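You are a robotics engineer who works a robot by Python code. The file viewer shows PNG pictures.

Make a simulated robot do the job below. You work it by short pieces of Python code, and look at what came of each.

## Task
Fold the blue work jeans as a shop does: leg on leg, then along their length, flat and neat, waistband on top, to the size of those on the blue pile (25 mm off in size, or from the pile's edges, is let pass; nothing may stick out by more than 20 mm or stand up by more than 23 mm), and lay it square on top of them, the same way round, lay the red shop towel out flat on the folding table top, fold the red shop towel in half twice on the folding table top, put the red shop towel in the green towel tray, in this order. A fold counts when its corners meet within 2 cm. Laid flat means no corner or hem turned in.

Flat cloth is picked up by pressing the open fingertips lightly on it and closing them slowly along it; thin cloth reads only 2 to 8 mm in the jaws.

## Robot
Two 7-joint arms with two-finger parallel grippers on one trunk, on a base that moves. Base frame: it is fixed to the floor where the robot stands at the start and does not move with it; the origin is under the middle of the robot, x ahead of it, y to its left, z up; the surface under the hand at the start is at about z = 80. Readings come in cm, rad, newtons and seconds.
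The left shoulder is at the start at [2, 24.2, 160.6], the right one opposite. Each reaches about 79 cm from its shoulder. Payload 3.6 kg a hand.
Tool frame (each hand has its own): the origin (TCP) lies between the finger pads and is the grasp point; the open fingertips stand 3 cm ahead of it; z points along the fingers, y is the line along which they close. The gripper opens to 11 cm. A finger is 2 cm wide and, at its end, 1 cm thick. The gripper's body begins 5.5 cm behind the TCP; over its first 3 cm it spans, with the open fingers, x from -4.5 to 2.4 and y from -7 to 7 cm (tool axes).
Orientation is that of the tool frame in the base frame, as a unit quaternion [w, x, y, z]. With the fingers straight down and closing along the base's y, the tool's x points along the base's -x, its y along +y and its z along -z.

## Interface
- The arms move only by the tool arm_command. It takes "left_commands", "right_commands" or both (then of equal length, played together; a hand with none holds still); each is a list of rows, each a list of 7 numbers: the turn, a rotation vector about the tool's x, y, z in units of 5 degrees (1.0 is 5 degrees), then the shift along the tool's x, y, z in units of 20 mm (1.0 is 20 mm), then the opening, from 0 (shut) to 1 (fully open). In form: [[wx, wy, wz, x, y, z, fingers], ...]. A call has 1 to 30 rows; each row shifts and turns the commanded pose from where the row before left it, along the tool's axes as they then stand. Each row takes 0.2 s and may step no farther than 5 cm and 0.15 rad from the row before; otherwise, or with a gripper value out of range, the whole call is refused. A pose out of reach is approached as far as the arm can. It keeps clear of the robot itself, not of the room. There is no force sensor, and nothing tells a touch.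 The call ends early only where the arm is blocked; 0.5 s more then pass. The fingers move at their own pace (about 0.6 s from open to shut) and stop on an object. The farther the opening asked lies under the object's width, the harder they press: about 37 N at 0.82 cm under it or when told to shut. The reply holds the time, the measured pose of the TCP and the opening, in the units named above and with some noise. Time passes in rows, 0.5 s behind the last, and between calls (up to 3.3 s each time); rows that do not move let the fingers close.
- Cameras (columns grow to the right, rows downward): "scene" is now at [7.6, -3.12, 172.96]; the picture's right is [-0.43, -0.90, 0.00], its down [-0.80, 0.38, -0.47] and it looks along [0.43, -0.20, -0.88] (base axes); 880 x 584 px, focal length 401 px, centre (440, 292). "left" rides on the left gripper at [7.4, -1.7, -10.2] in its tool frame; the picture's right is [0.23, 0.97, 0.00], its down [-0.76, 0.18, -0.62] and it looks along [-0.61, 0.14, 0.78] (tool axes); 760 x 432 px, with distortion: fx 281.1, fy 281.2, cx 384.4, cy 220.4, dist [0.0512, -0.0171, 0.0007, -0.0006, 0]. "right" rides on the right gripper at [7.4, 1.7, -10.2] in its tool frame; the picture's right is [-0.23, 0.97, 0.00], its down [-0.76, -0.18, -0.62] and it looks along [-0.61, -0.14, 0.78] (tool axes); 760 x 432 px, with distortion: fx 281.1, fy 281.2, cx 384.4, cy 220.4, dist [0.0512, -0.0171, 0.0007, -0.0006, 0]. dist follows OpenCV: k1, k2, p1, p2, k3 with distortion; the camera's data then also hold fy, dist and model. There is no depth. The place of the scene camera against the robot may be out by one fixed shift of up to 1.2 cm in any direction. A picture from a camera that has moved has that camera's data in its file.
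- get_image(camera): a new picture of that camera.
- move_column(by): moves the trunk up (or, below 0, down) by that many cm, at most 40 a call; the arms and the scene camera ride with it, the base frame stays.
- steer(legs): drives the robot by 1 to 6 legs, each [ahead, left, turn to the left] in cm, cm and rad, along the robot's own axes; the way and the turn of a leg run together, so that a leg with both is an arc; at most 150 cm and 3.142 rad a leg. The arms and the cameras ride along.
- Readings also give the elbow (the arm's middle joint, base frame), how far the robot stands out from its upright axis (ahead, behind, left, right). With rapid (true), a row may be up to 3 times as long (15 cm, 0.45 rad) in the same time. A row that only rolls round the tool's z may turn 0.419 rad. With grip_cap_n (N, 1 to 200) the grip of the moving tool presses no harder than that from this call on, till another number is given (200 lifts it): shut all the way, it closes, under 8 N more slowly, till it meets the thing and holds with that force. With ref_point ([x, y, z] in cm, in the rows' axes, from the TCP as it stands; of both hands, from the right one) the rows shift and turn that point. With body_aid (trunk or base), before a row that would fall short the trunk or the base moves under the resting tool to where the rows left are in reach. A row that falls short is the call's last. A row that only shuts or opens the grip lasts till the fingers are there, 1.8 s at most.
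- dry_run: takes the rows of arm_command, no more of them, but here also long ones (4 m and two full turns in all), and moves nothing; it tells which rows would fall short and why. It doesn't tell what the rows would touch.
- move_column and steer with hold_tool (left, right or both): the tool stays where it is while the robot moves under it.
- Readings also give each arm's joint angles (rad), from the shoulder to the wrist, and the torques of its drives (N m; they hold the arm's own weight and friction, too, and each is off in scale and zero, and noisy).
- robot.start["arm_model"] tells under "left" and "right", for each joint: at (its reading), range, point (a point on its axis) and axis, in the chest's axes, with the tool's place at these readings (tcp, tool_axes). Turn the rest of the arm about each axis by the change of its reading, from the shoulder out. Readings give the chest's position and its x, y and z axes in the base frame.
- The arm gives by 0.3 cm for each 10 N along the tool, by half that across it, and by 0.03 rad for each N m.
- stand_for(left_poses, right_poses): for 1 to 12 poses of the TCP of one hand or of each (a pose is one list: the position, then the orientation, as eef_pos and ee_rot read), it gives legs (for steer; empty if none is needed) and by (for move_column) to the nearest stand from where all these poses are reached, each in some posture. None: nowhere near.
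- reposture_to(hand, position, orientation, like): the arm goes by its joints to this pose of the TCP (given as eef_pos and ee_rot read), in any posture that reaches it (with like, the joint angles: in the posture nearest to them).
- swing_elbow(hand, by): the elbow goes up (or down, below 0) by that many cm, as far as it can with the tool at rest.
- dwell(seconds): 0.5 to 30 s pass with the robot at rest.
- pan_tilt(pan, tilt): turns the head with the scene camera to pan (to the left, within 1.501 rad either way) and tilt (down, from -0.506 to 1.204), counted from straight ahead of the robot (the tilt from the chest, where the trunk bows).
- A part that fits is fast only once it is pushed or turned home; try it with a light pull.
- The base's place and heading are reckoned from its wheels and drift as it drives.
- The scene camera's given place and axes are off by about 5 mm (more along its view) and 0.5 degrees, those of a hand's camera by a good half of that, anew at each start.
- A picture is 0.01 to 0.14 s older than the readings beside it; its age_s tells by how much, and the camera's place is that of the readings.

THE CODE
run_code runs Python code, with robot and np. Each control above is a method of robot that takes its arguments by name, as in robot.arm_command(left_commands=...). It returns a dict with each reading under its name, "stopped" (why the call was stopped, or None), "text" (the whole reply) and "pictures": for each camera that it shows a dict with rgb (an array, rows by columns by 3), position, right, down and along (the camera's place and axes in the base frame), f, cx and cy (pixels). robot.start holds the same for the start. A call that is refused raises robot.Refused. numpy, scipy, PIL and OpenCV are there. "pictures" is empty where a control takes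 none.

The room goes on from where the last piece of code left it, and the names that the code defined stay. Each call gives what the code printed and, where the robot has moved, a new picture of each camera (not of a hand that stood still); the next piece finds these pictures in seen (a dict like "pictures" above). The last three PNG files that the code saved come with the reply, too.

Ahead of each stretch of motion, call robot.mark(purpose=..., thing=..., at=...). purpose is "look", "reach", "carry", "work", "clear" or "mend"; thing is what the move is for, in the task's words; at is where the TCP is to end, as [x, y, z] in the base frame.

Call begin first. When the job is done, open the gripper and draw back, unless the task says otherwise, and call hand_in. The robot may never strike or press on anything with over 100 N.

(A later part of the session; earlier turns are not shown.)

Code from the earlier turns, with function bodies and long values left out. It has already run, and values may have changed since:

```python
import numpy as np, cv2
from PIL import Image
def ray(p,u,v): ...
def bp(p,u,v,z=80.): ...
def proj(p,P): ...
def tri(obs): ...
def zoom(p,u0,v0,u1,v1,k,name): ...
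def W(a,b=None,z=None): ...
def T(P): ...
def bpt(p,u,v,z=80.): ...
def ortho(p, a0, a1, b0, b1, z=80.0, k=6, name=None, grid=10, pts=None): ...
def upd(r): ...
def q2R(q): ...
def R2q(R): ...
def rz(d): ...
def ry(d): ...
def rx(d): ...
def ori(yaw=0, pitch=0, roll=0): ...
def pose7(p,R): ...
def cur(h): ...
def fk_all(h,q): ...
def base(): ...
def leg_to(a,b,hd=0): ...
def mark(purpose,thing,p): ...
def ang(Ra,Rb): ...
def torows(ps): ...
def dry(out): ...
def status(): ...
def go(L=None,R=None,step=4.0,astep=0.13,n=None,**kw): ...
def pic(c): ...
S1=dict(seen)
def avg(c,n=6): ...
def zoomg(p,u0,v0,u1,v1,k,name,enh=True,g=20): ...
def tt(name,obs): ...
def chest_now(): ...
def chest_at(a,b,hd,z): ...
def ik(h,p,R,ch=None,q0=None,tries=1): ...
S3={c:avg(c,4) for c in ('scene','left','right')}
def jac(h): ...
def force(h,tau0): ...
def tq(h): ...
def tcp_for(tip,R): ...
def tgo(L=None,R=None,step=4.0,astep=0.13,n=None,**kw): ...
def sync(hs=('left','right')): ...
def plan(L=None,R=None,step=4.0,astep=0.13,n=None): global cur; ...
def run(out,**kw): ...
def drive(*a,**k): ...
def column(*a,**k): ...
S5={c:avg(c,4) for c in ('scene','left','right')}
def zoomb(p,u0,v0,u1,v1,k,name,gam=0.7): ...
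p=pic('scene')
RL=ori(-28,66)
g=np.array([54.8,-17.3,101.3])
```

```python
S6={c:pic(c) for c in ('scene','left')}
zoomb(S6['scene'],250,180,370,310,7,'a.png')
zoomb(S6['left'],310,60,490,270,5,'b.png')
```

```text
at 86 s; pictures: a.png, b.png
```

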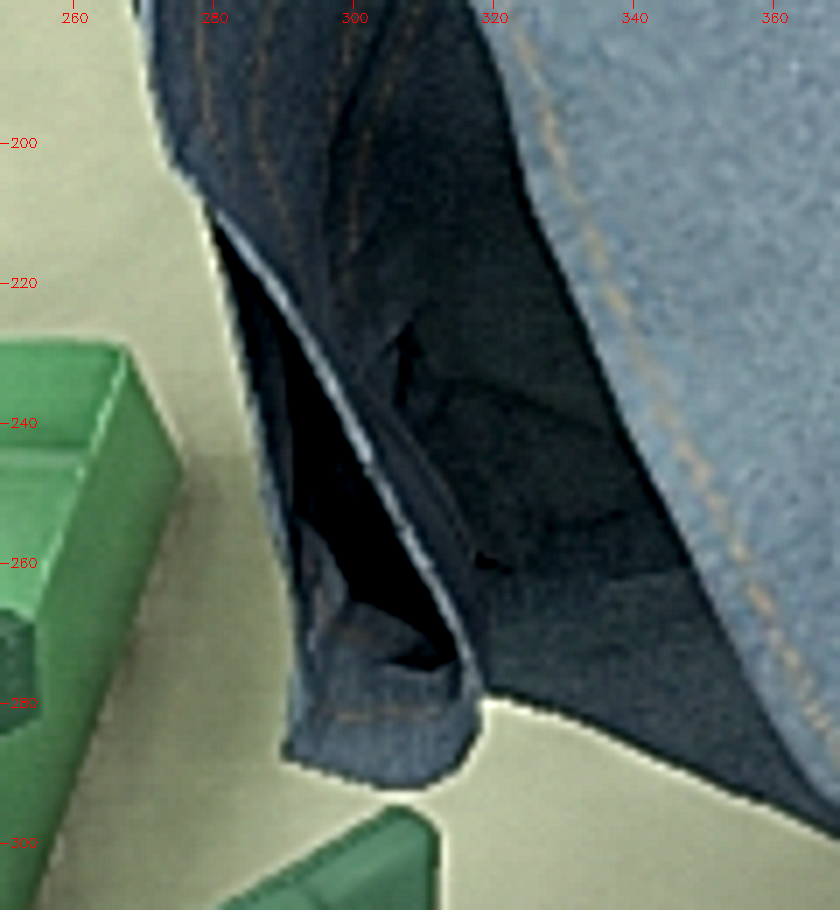

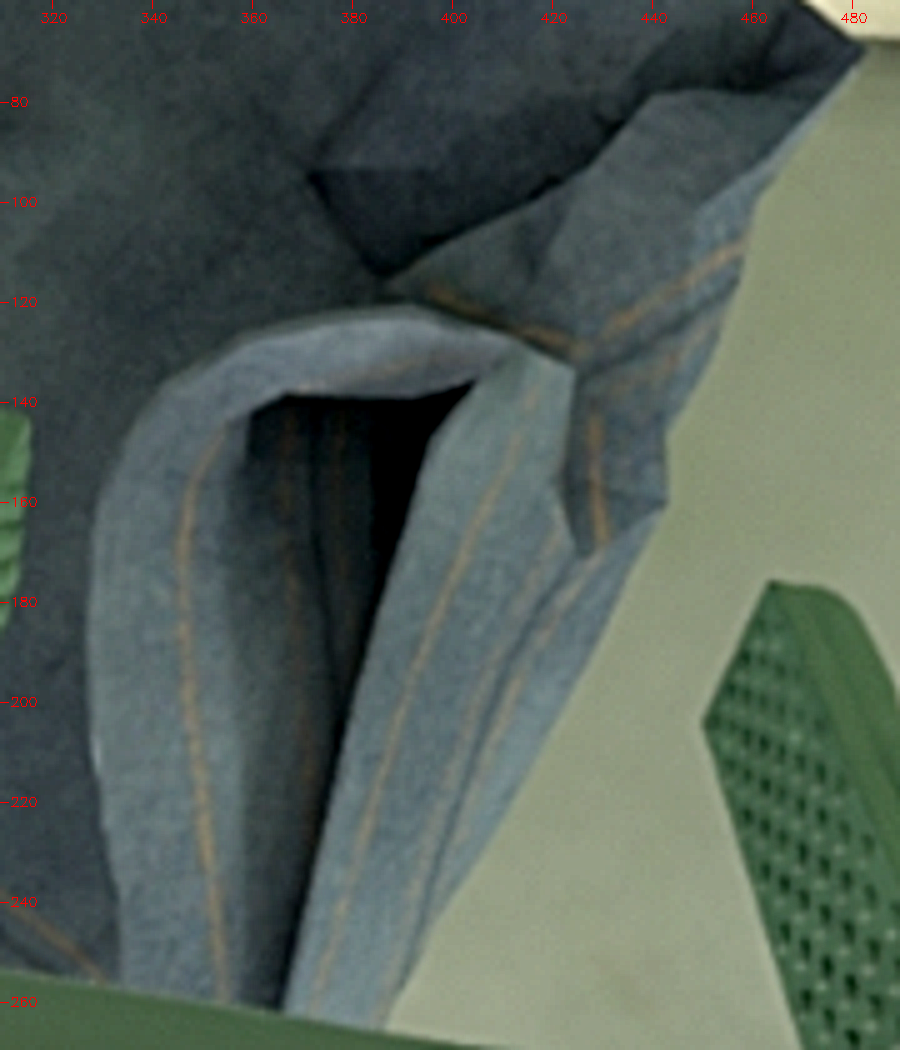

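```python
X=tt('seam at rim',[(S6['scene'],290,287),(S6['left'],414,128)])
tt('rim right',[(S6['scene'],318,282),(S6['left'],340,139)])
sync(['left'])
RL=ori(-18,68)
g=np.array([X[0]-0.2,X[1]-1.0,X[2]+1.7]); print(g)
tgo(L=[(g,RL,0.7)],step=2.5)
P=pic('left'); Image.fromarray(P['rgb']).save('a.png')
go(L=[(None,None,0),(None,None,0)],n=[4,2])
status()
```

```text
seam at rim [ 53.9 -15.5  99.5] [(-0.8, -0.5), (-1.3, -1.5)]
rim right [ 53.5 -19.7 101.1] [(0.3, 0.3), (0.6, 0.7)]
[ 53.73790186 -16.51791286 101.23471141]
left err [0.   0.19 0.11] 0.2 w 7.67 rows 3
left err [0.07 0.18 0.08] 0.2 w 0.38 rows 6
left [ 53.8 -16.3 101.3] z [ 0.88 -0.29 -0.38] y [0.31 0.95 0.  ] w 0.38 q [-0.12  0.38 -0.21  2.35  0.46 -1.    0.42] elb [12.  0. 98.]
right [ 56.  -25.4 134.1] z [ 0.41  0.49 -0.77] y [-0.77  0.64  0.  ] w 0.58 q [ 1.84  0.11 -1.09  1.61  1.94 -1.83  1.2 ] elb [ 46. -60. 135.]
base [ 10.6 -34.7   0.5] chest [ 13.5 -35.  127.5] t 99.7
at 100 s; pictures: scene, left, a.png
```

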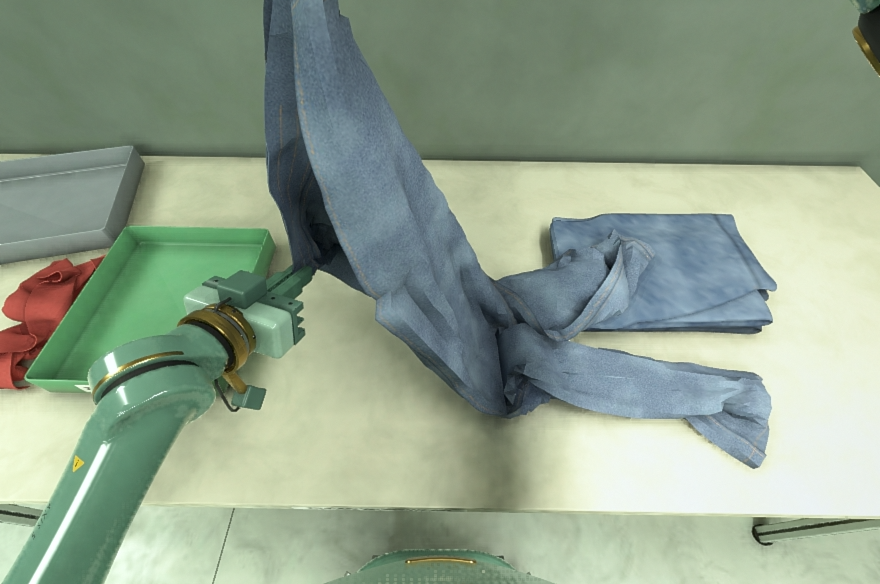

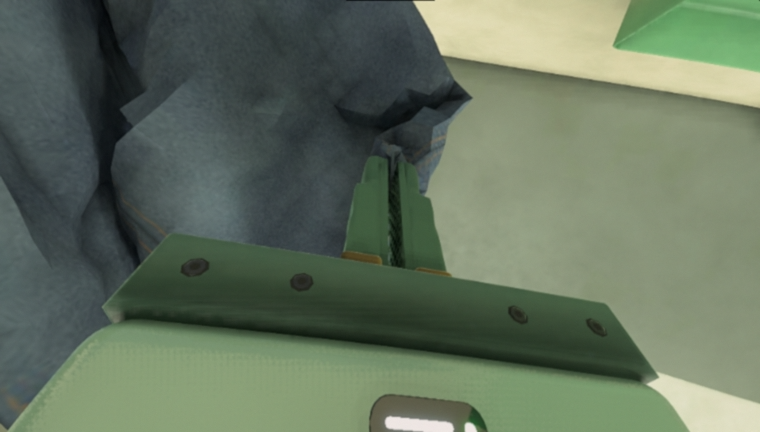

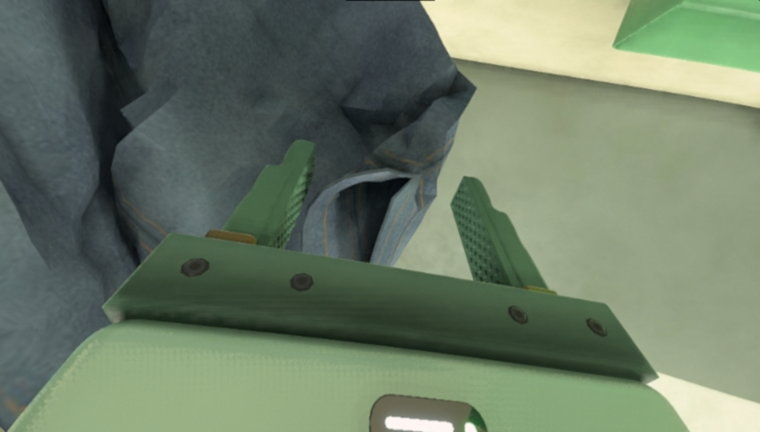

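```python
def rollz(R,d): return R@rz(d)
mark('work','blue work jeans',[66,-14,86])
drive(11.5,-14,0,hold_tool='both')
column(-8,hold_tool='both')
status()
RL=rollz(ori(-90,47),62); print(RL.round(2))
o=plan(L=[([67,-11,100],rollz(ori(-70,55),35),0),([66.5,-13.5,86],RL,0)],R=[([47,-12,122],ori(70,20),0),([43,-12,108],ori(80,10),0)],step=3.5)
dry(o)
```

```text
base [ 11.2 -23.2  -0.3] None
column None [ 14.9 -23.3 124.6]
left [ 53.9 -16.9 101.5] z [ 0.88 -0.29 -0.38] y [0.31 0.95 0.  ] w 0.38 q [-0.06 -0.04 -0.48  2.36  0.12 -1.23  0.4 ] elb [15. -1. 93.]
right [ 56.  -26.1 134.2] z [ 0.42  0.49 -0.77] y [-0.76  0.65 -0.  ] w 0.58 q [ 1.89  0.44 -1.    1.82  2.18 -1.91  1.18] elb [ 45. -59. 132.]
base [ 11.2 -23.2  -0.3] chest [ 14.9 -23.3 124.6] t 104.3
[[ 0.88  0.47  0.  ]
 [ 0.32 -0.6  -0.73]
 [-0.34  0.65 -0.68]]
every row is in reach
at 104 s; pictures: scene, right, left
```

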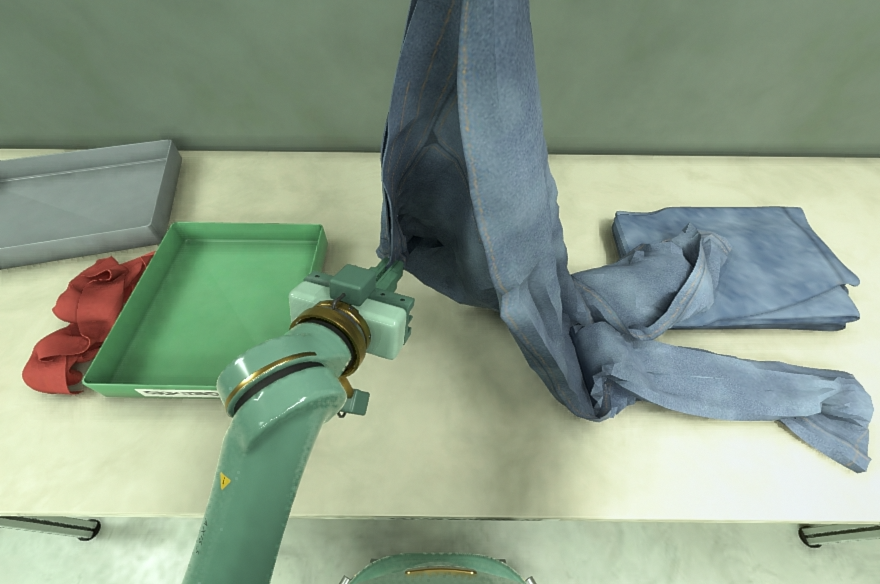

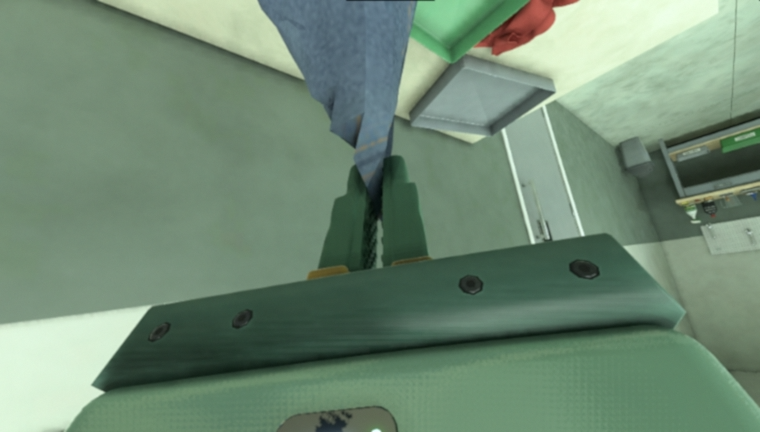

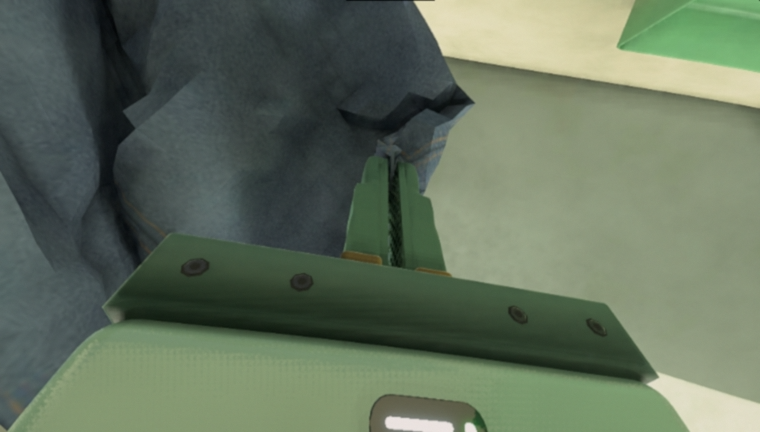

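```python
tgo(L=[([66,-11,102],rollz(ori(-70,55),35),0),([66,-13.5,86.5],RL,0)],R=[([46,-12,124],ori(70,20),0),([42,-12,109],ori(80,10),0)],step=3.5)
status()
```

```text
left err [ 0.11  0.14 -0.1 ] 0.4 w 0.37 rows 17
right err [-0.18 -0.2  -0.09] 0.3 w 0.58 rows 17
left [ 66.1 -13.4  86.4] z [ 0.   -0.74 -0.68] y [ 0.47 -0.6   0.65] w 0.37 q [ 0.83  0.33 -0.69  1.02  1.9  -1.51 -2.01] elb [ 39.   9. 103.]
right [ 41.8 -12.2 108.9] z [ 0.03  0.18 -0.98] y [-0.98  0.17 -0.  ] w 0.58 q [ 1.62 -0.04 -1.43  1.87  2.09 -1.9   1.12] elb [ 48. -43. 123.]
base [ 11.2 -23.2  -0.3] chest [ 14.9 -23.3 124.5] t 108.9
at 109 s; pictures: scene, right, left
```

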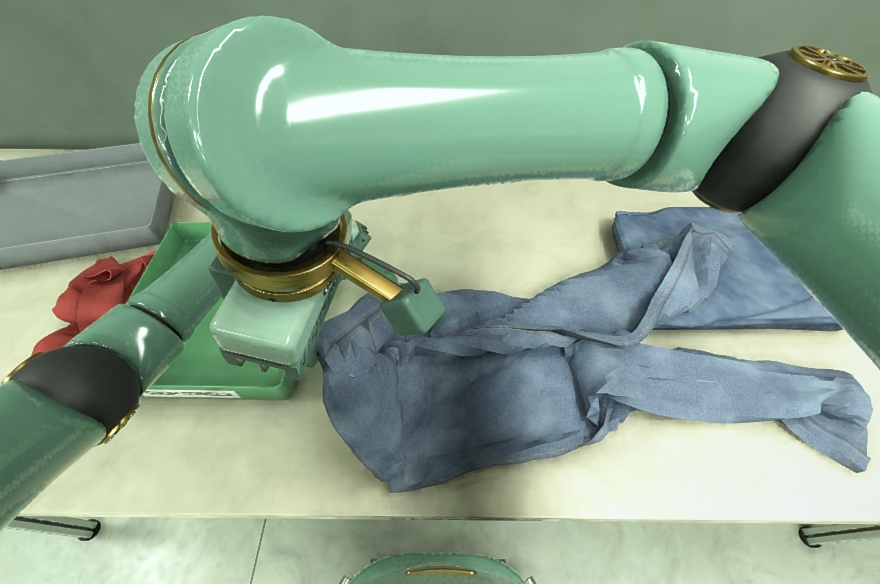

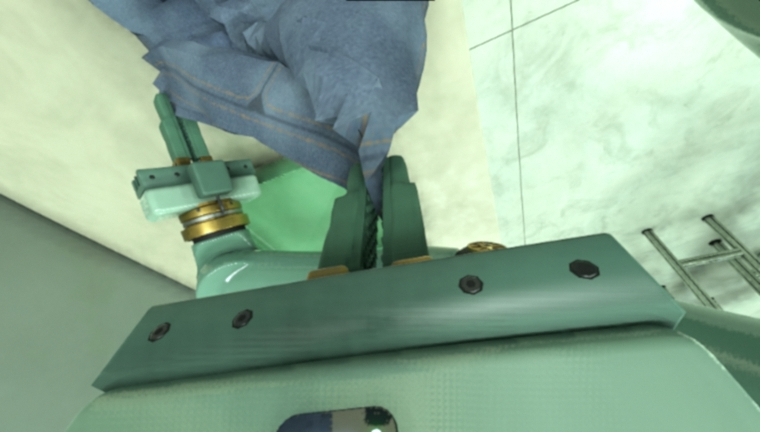

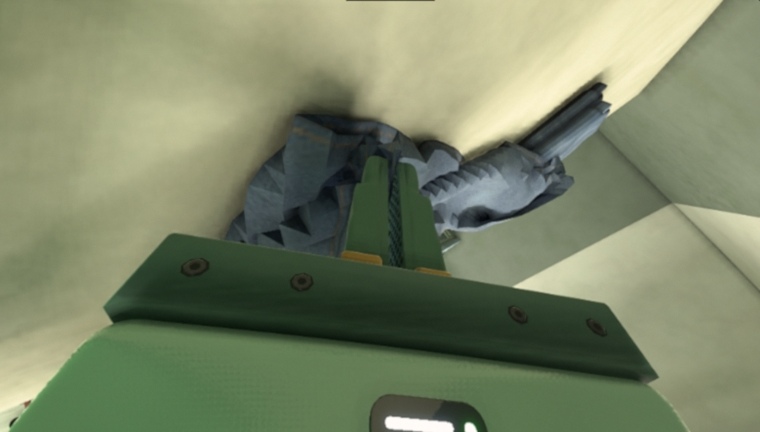

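```python
S7={c:seen[c] for c in ('scene','left','right')}
zoomb(S7['right'],80,0,440,220,4,'a.png',gam=0.85)
zoomb(S7['left'],210,90,480,260,5,'b.png',gam=0.65)
zoomb(S7['scene'],290,240,640,500,4,'c.png',gam=0.85)
```

```text
at 109 s; pictures: a.png, b.png, c.png
```

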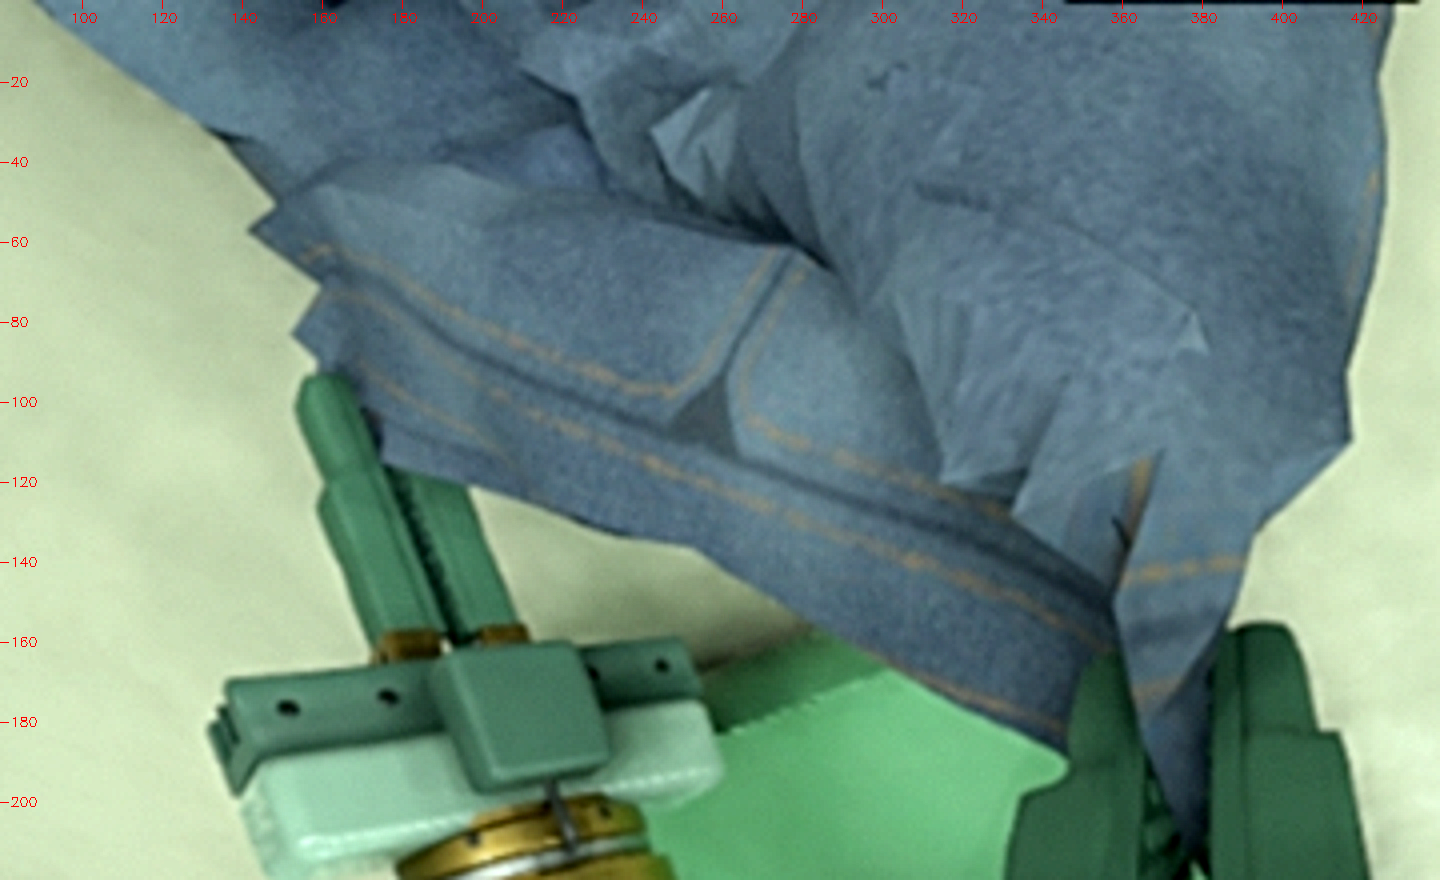

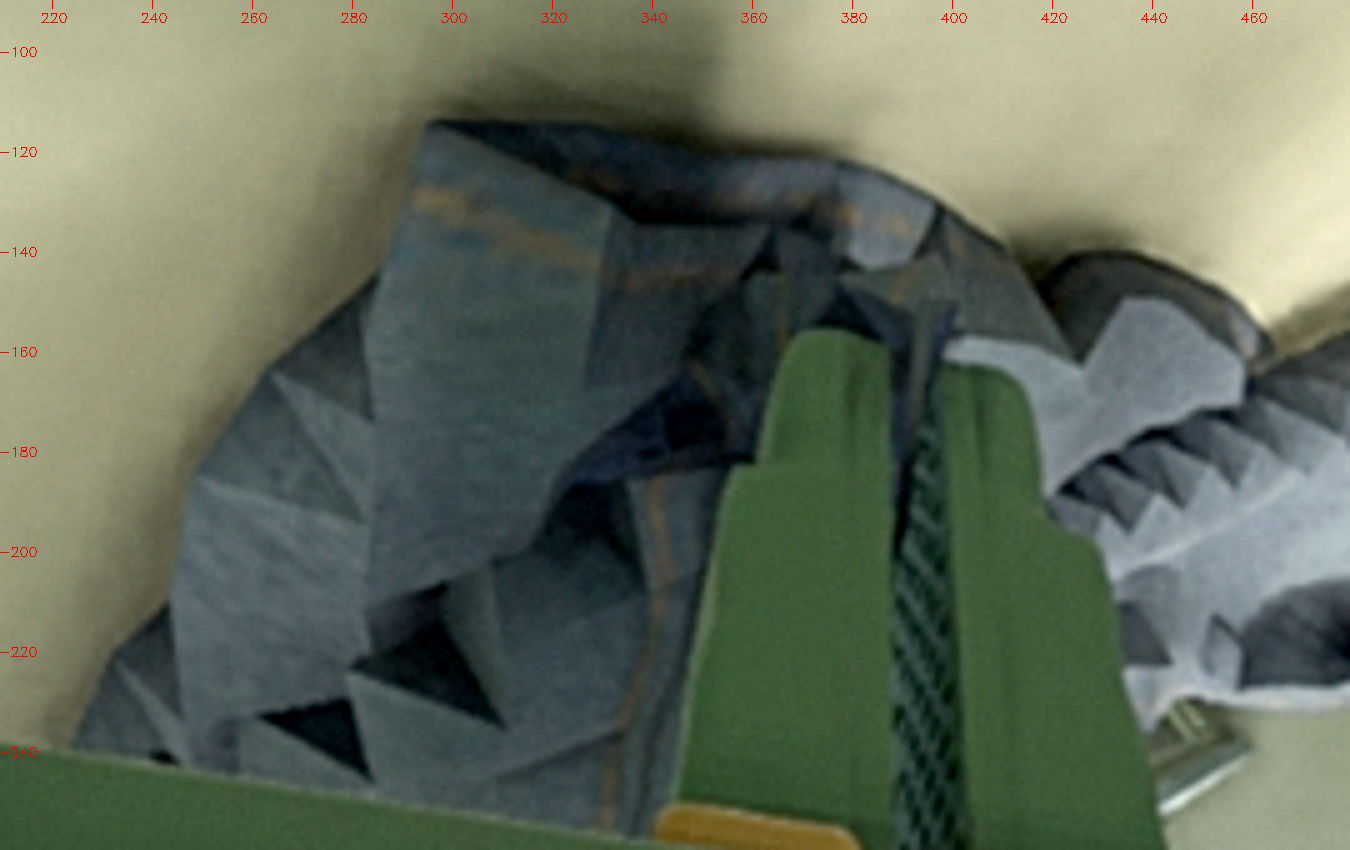

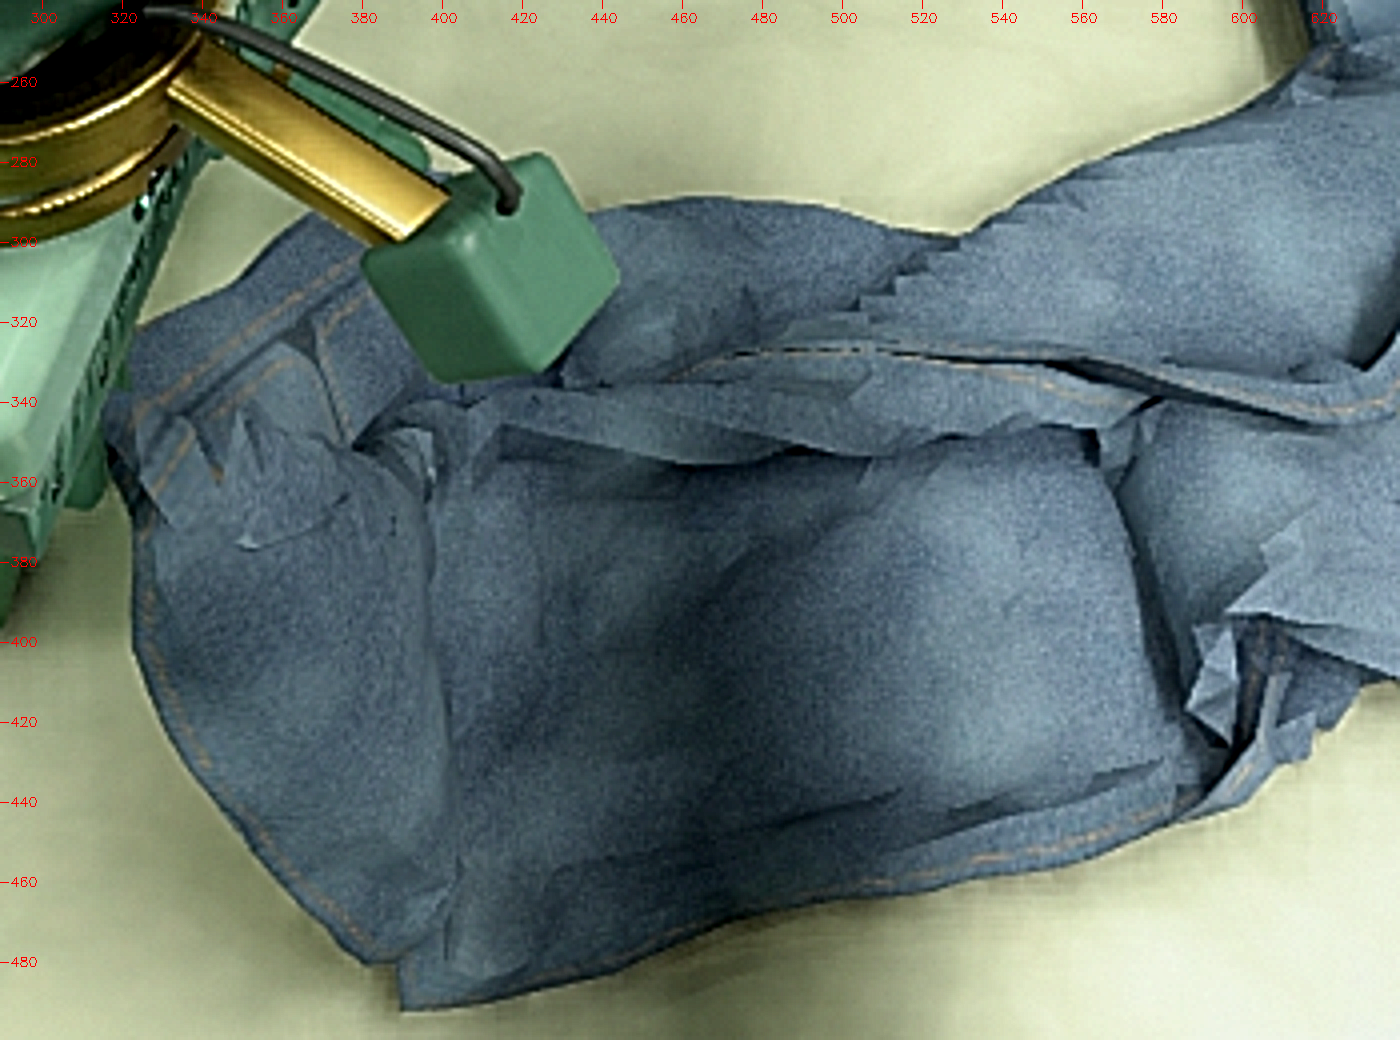

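```python
def Rzx(z,x):
    z=np.array(z,float); z/=np.linalg.norm(z); x=np.array(x,float); x=x-z*(x@z); x/=np.linalg.norm(x); return np.stack([x,np.cross(z,x),z],1)
mark('work','blue work jeans',[64,-13,186])
RLh=Rzx([0.75,0,-0.66],[0,1,0]); RRh=Rzx([0.45,0.75,-0.48],[0,0,-1])
tgo(L=[([65,-14,112],Rzx([0.35,-0.5,-0.8],[0.7,0.7,0]),0),([64,-13,140],RLh,0)],R=[([47,-36,118],ori(75,35),0),([62,-47,140],RRh,0)],step=4)
column(38)
status()
```

```text
left err [ 0.16 -0.12 -0.12] 0.3 w 0.37 rows 15
right err [-0.36 -0.21  0.01] 0.2 w 0.57 rows 15
column None [ 11.4 -23.3 162.4]
left [ 64.1 -13.  177.6] z [ 0.75  0.   -0.66] y [ 0.66 -0.    0.75] w 0.37 q [ 2.07  0.41 -1.35  1.49  1.91 -2.    0.13] elb [ 39.  11. 178.]
right [ 62.  -47.1 177.8] z [ 0.45  0.75 -0.48] y [-0.86  0.51 -0.  ] w 0.57 q [ 1.6   0.81 -0.71  1.43  2.38 -1.73  0.22] elb [ 36. -69. 165.]
base [ 11.2 -23.2  -0.3] chest [ 11.4 -23.3 162.4] t 117.4
at 117 s; pictures: scene, right, left
```

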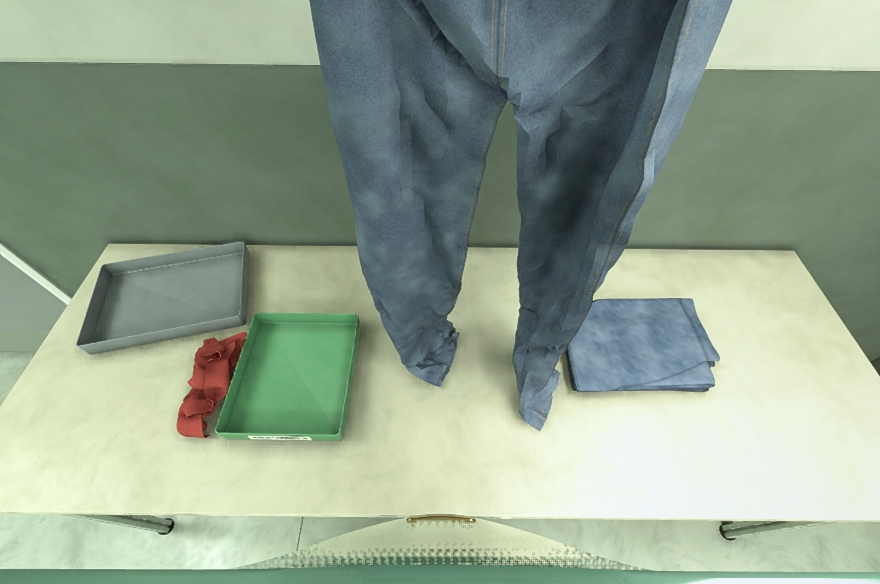

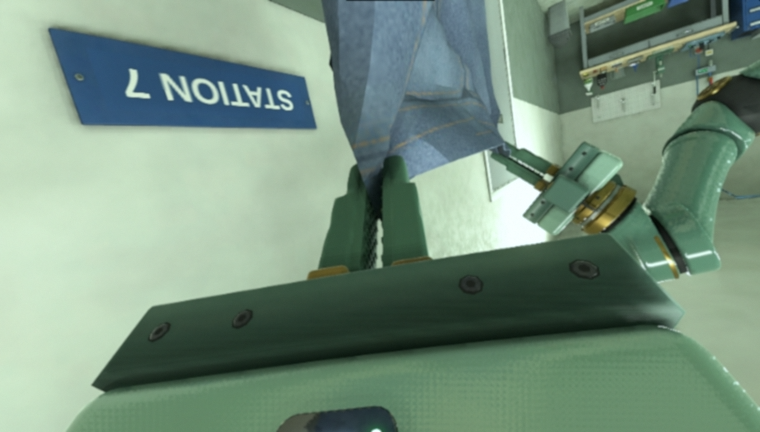

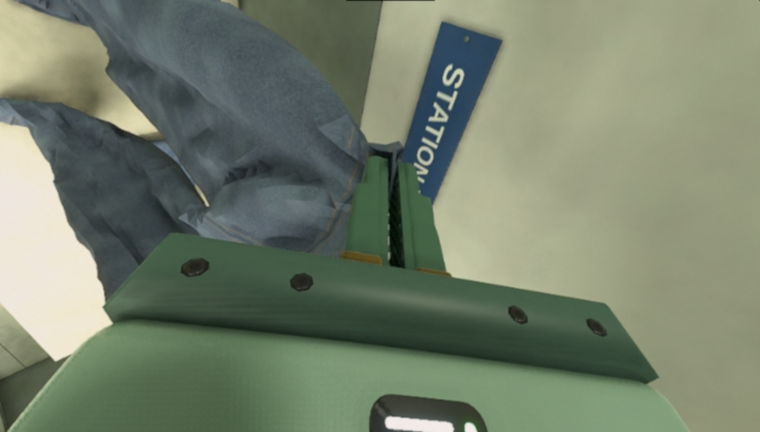

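```python
mark('work','blue work jeans',[66,-11,195])
tgo(L=[([67,-11,195],Rzx([0.88,0,-0.47],[0,1,0]),0)],R=[([65.5,-47,195],Rzx([0.6,0.73,-0.32],[0,0,-1]),0)],step=4)
status()
p=pic('scene'); zoomb(p,320,160,640,430,4,'a.png',gam=0.85)
```

```text
left err [-0.14 -0.12  0.11] 0.3 w 0.38 rows 5
right err [-0.74  0.09 -0.02] 0.3 w 0.57 rows 5
left [ 66.9 -11.1 195.1] z [ 0.88 -0.   -0.47] y [ 0.47 -0.    0.88] w 0.38 q [ 2.27  0.18 -1.18  0.86  1.69 -1.89 -0.35] elb [ 36.   3. 183.]
right [ 64.8 -46.9 195. ] z [ 0.6   0.73 -0.32] y [-0.77  0.63  0.  ] w 0.57 q [ 2.04  0.51 -0.73  0.81  2.24 -1.79  0.21] elb [ 37. -61. 177.]
base [ 11.2 -23.2  -0.3] chest [ 11.2 -23.3 162.4] t 118.9
at 119 s; pictures: scene, right, left, a.png
```

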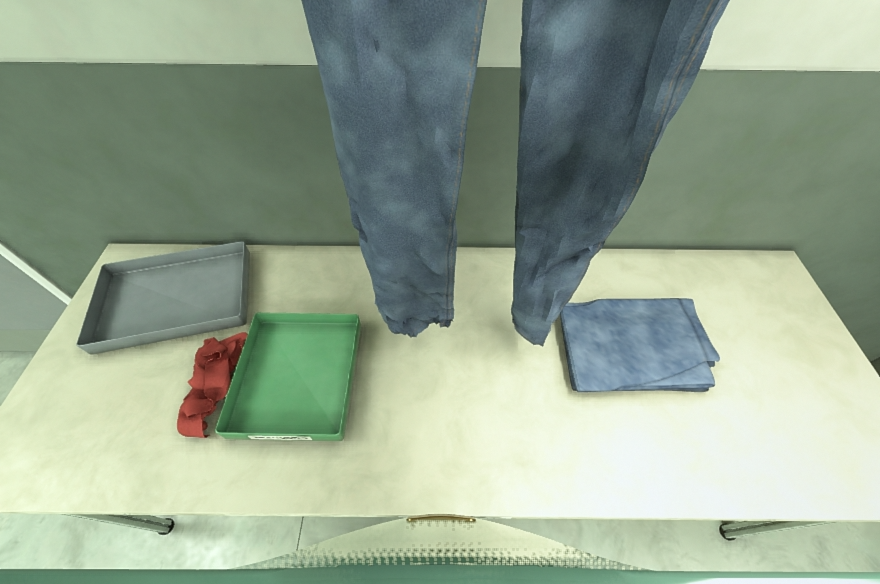

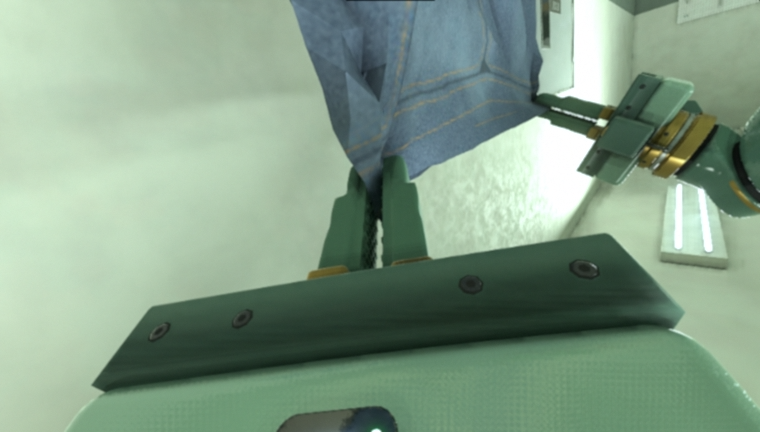

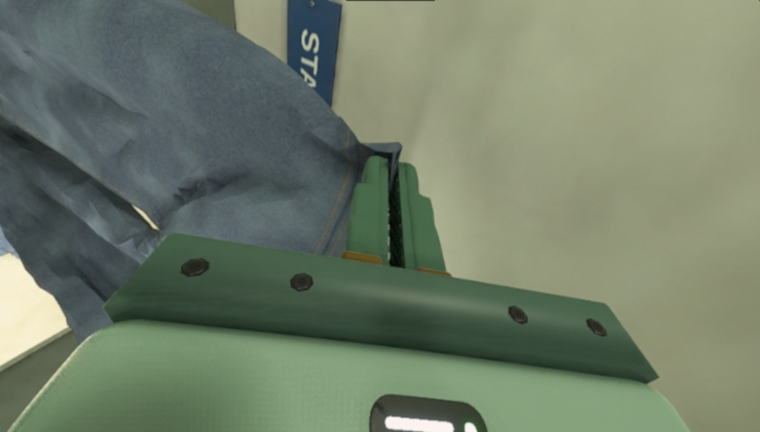

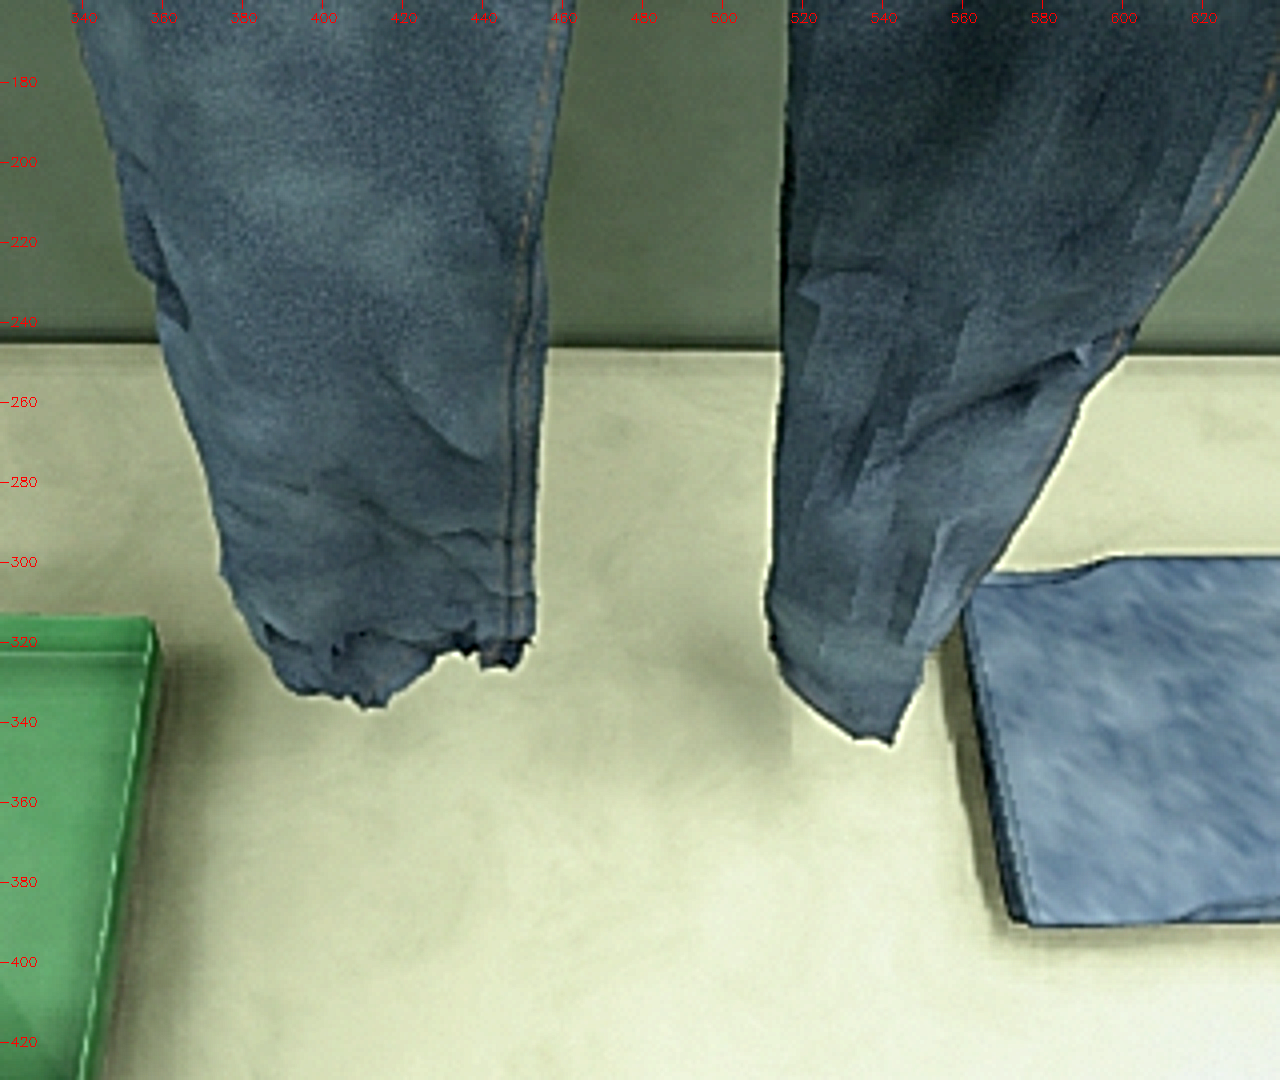

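```python
ps=[pic('scene') for i in range(3)]
for i,p in enumerate(ps): zoomb(p,330,230,620,390,5,'abc'[i]+'.png',gam=0.8)
print(robot.get_image(camera='scene')['time'])
```

```text
Traceback (most recent call last):
  File "code46", line 4, in <module>
    print(robot.get_image(camera='scene')['time'])
          ~~~~~~~~~~~~~~~~~~~~~~~~~~~~~~~^^^^^^^^
KeyError: 'time'
at 125 s; pictures: a.png, b.png, c.png
```

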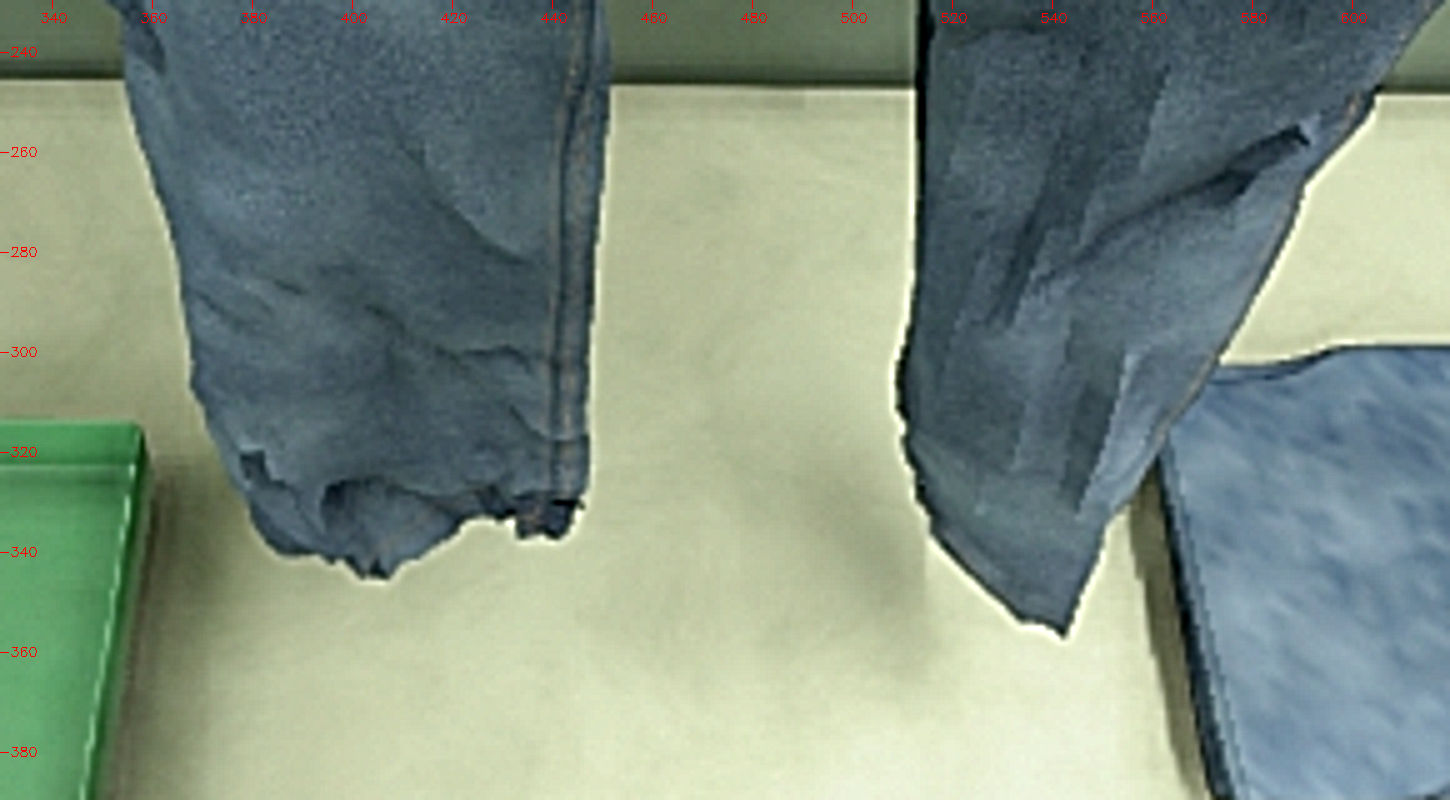

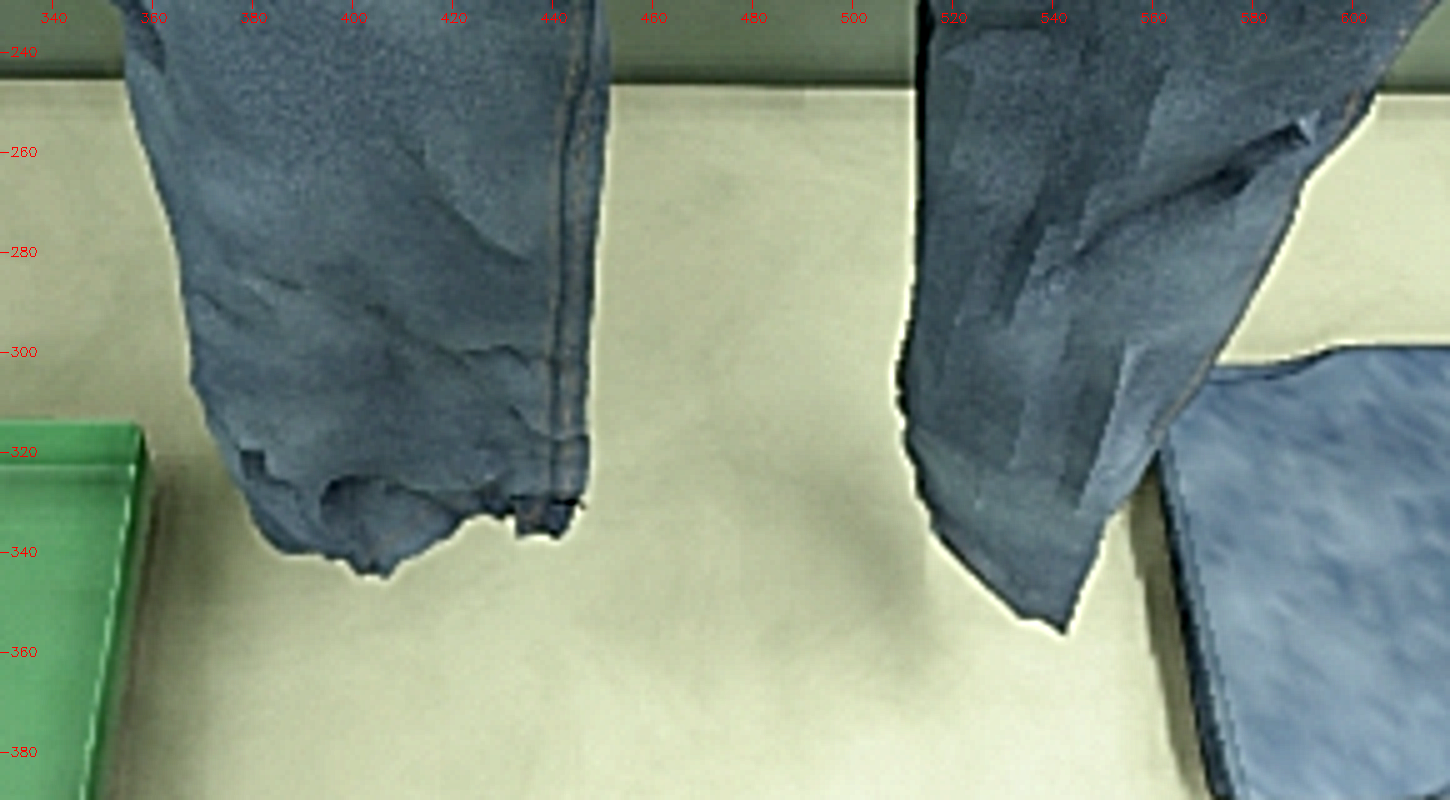

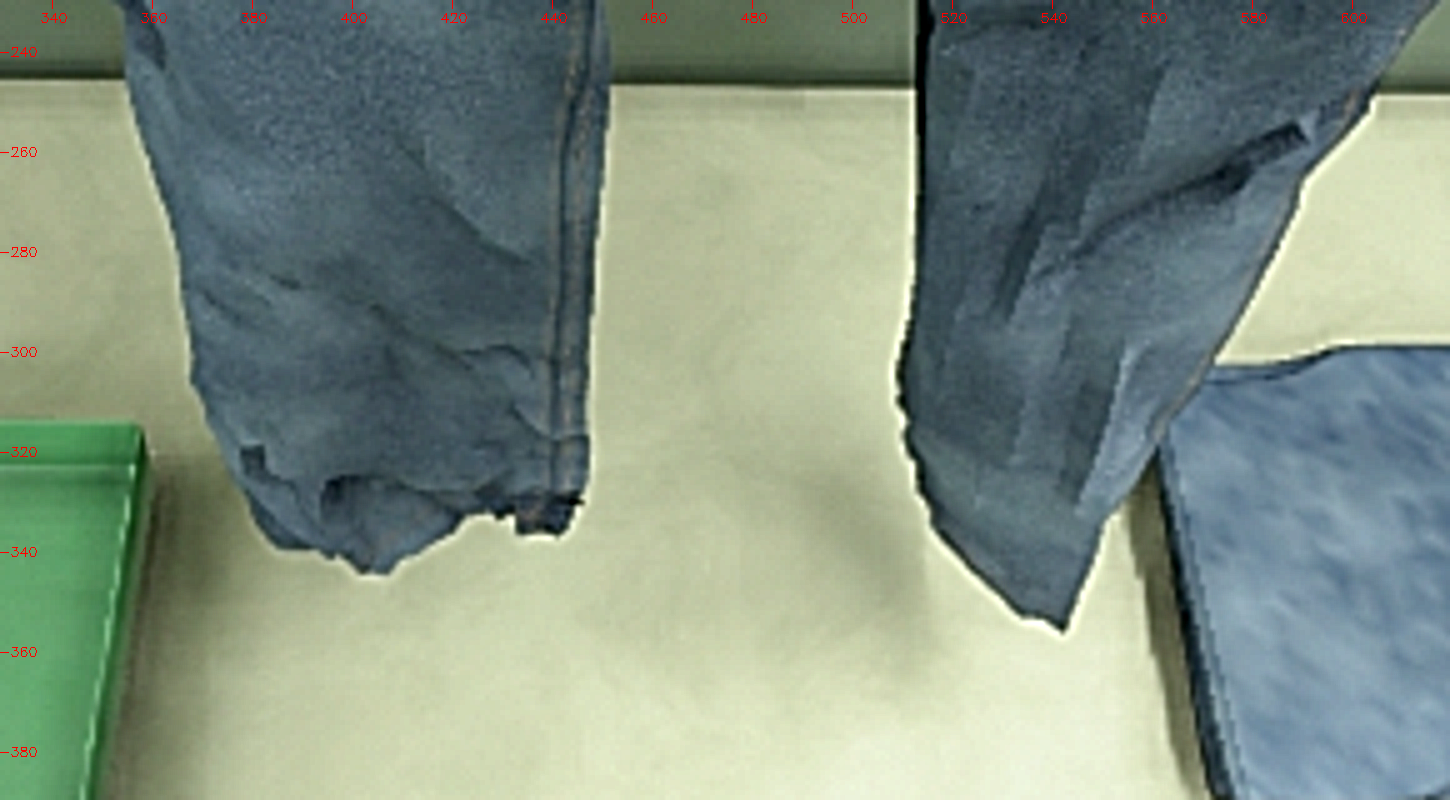

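```python
print('wall foot',bpt(S1['scene'],752,244,0),bpt(S1['scene'],810,298,0))
print('back wall',bpt(S3['scene'],440,160,80))
def rob2w(bs,p):
    return np.array([bs[0],bs[1],0])+rz(bs[2])@np.array(p,float)
for hd in (-15,-25,-32):
  for bb in (-95,-103,-110):
    ch=chest_at(11,bb,hd,162.4)
    out=[]
    for z,x in (([0.85,-0.25,-0.45],[0.5,0,0.85]),([0.85,-0.4,-0.25],[0.3,0,0.9])):
        out.append(ik('left',[75.5,-117,193],Rzx(z,x),ch,q0=[2.2,0.1,-1.2,0.8,1.7,-1.9,-1.8]))
    out.append(ik('right',[40,-117,193],ori(8,65),ch,q0=[2.4,0.2,-1.3,1.5,1.9,-1.7,1.5]))
    print(hd,bb,*out)
```

```text
wall foot [  48.7 -227.4    0. ] [  12.9 -228.4    0. ]
back wall [107.9 -34.5  80. ]
-15 -95 (6.66, array([ 2.19, -0.33, -1.33,  0.19,  1.39, -1.16, -2.13])) (3.77, array([ 2.15, -0.31, -1.27,  0.19,  1.3 , -0.95, -2.29])) (0.0, array([ 2.48,  0.73, -1.21,  1.8 ,  2.24, -1.83,  1.45]))
-15 -103 (3.28, array([ 2.23, -0.23, -1.31,  0.19,  1.5 , -1.3 , -2.2 ])) (0.31, array([ 2.2 , -0.21, -1.27,  0.2 ,  1.47, -1.09, -2.4 ])) (0.0, array([ 2.56,  0.54, -1.26,  1.77,  2.21, -1.81,  1.61]))
-15 -110 (0.86, array([ 2.25, -0.14, -1.27,  0.2 ,  1.56, -1.42, -2.27])) (0.0, array([ 2.11,  0.16, -1.2 ,  0.79,  1.39, -1.29, -2.14])) (0.0, array([ 2.62,  0.35, -1.29,  1.69,  2.19, -1.8 ,  1.72]))
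-25 -95 (4.11, array([ 2.2 , -0.21, -1.27,  0.19,  1.32, -1.33, -2.09])) (1.03, array([ 2.18, -0.18, -1.31,  0.19,  1.33, -1.1 , -2.25])) (0.0, array([ 2.35,  0.59, -1.12,  1.72,  2.16, -1.72,  1.32]))
-25 -103 (0.83, array([ 2.25, -0.11, -1.32,  0.2 ,  1.49, -1.47, -2.14])) (0.0, array([ 2.13,  0.21, -1.26,  0.82,  1.33, -1.38, -1.99])) (0.0, array([ 2.45,  0.42, -1.17,  1.7 ,  2.13, -1.71,  1.49]))
-25 -110 (0.0, array([ 2.2 ,  0.23, -1.24,  0.72,  1.52, -1.72, -1.92])) (0.0, array([ 2.09,  0.43, -1.17,  1.09,  1.36, -1.5 , -1.96])) (0.0, array([ 2.53,  0.25, -1.19,  1.62,  2.12, -1.71,  1.6 ]))
-32 -95 (2.35, array([ 2.22, -0.12, -1.32,  0.19,  1.36, -1.44, -2.05])) (0.0, array([ 2.17,  0.08, -1.36,  0.57,  1.31, -1.32, -2.  ])) (0.0, array([ 2.29,  0.49, -1.07,  1.65,  2.11, -1.66,  1.23]))
-32 -103 (0.0, array([ 2.23,  0.16, -1.31,  0.58,  1.48, -1.71, -1.89])) (0.0, array([ 2.12,  0.4 , -1.24,  1.03,  1.31, -1.54, -1.87])) (0.0, array([ 2.39,  0.33, -1.11,  1.64,  2.09, -1.65,  1.4 ]))
-32 -110 (0.0, array([ 2.2 ,  0.42, -1.24,  0.95,  1.54, -1.88, -1.77])) (0.0, array([ 2.09,  0.59, -1.16,  1.24,  1.38, -1.64, -1.87])) (0.0, array([ 2.48,  0.17, -1.14,  1.57,  2.07, -1.64,  1.52]))
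at 125 s; pictures: none, as the robot has not moved
```

```python
def rel(bs_to,p,R):
    # pose to command now so that after driving to bs_to the hand is at p,R
    b0=base(); Rr=rz(b0[2])@rz(-bs_to[2])
    return np.array([b0[0],b0[1],0])+Rr@(np.array(p,float)-[bs_to[0],bs_to[1],0]), Rr@R
BS=(10,-108,-25)
pl,Rl=rel(BS,[75.5,-117,195],Rzx([0.87,-0.28,-0.4],[0.45,0,0.88]))
pr,Rr=rel(BS,[39.5,-117,195],ori(3,65))
print(pl,pr)
mark('carry','blue work jeans',[75.5,-117,195])
o=plan(L=[(pl,Rl,0)],R=[(pr,Rr,0)],step=2.5,astep=0.11)
print([round(float(np.linalg.norm((a[0]+2*a[1][:,2])-(b[0]+2.5*b[1][:,2]))),1) for a,b in zip(o['left'],o['right'])])
dry(o)
ch=chest_at(10,-10,-25,122)
print(ik('right',[40.5,-9,84],ori(75,15),ch,q0=[1.3,0,-1.4,1.8,1.8,-1.8,1.1]),ik('left',[76.5,-9,86],Rzx([0.3,-0.62,-0.72],[0.9,0.2,0]),ch,q0=[.83,.33,-.69,1.02,1.9,-1.51,-2.01]))
ch=chest_at(11,-14,-8,122)
print(ik('right',[40.5,-9,84],ori(75,15),ch,q0=[1.3,0,-1.4,1.8,1.8,-1.8,1.1]),ik('left',[76.5,-9,86],Rzx([0.3,-0.62,-0.72],[0.9,0.2,0]),ch,q0=[.83,.33,-.69,1.02,1.9,-1.51,-2.01]))
```

```text
[ 74.44315752  -4.08471729 195.        ] [ 41.72822963 -19.10914716 195.        ]
[34.2, 33.1, 32.0, 31.2, 30.5, 30.0, 29.7, 29.6, 29.7, 30.0, 30.5, 31.2, 32.0, 33.0, 34.2, 35.5]
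every row is in reach
(0.0, array([ 1.04, -0.04, -1.65,  1.67,  1.42, -1.58,  0.45])) (0.0, array([ 0.64,  0.63, -0.49,  1.3 ,  1.46, -1.1 , -2.05]))
(0.0, array([ 1.03,  0.11, -1.65,  1.83,  1.34, -1.61,  0.78])) (0.0, array([ 0.92,  0.31, -0.69,  0.94,  1.54, -1.13, -2.28]))
at 125 s; pictures: scene
```

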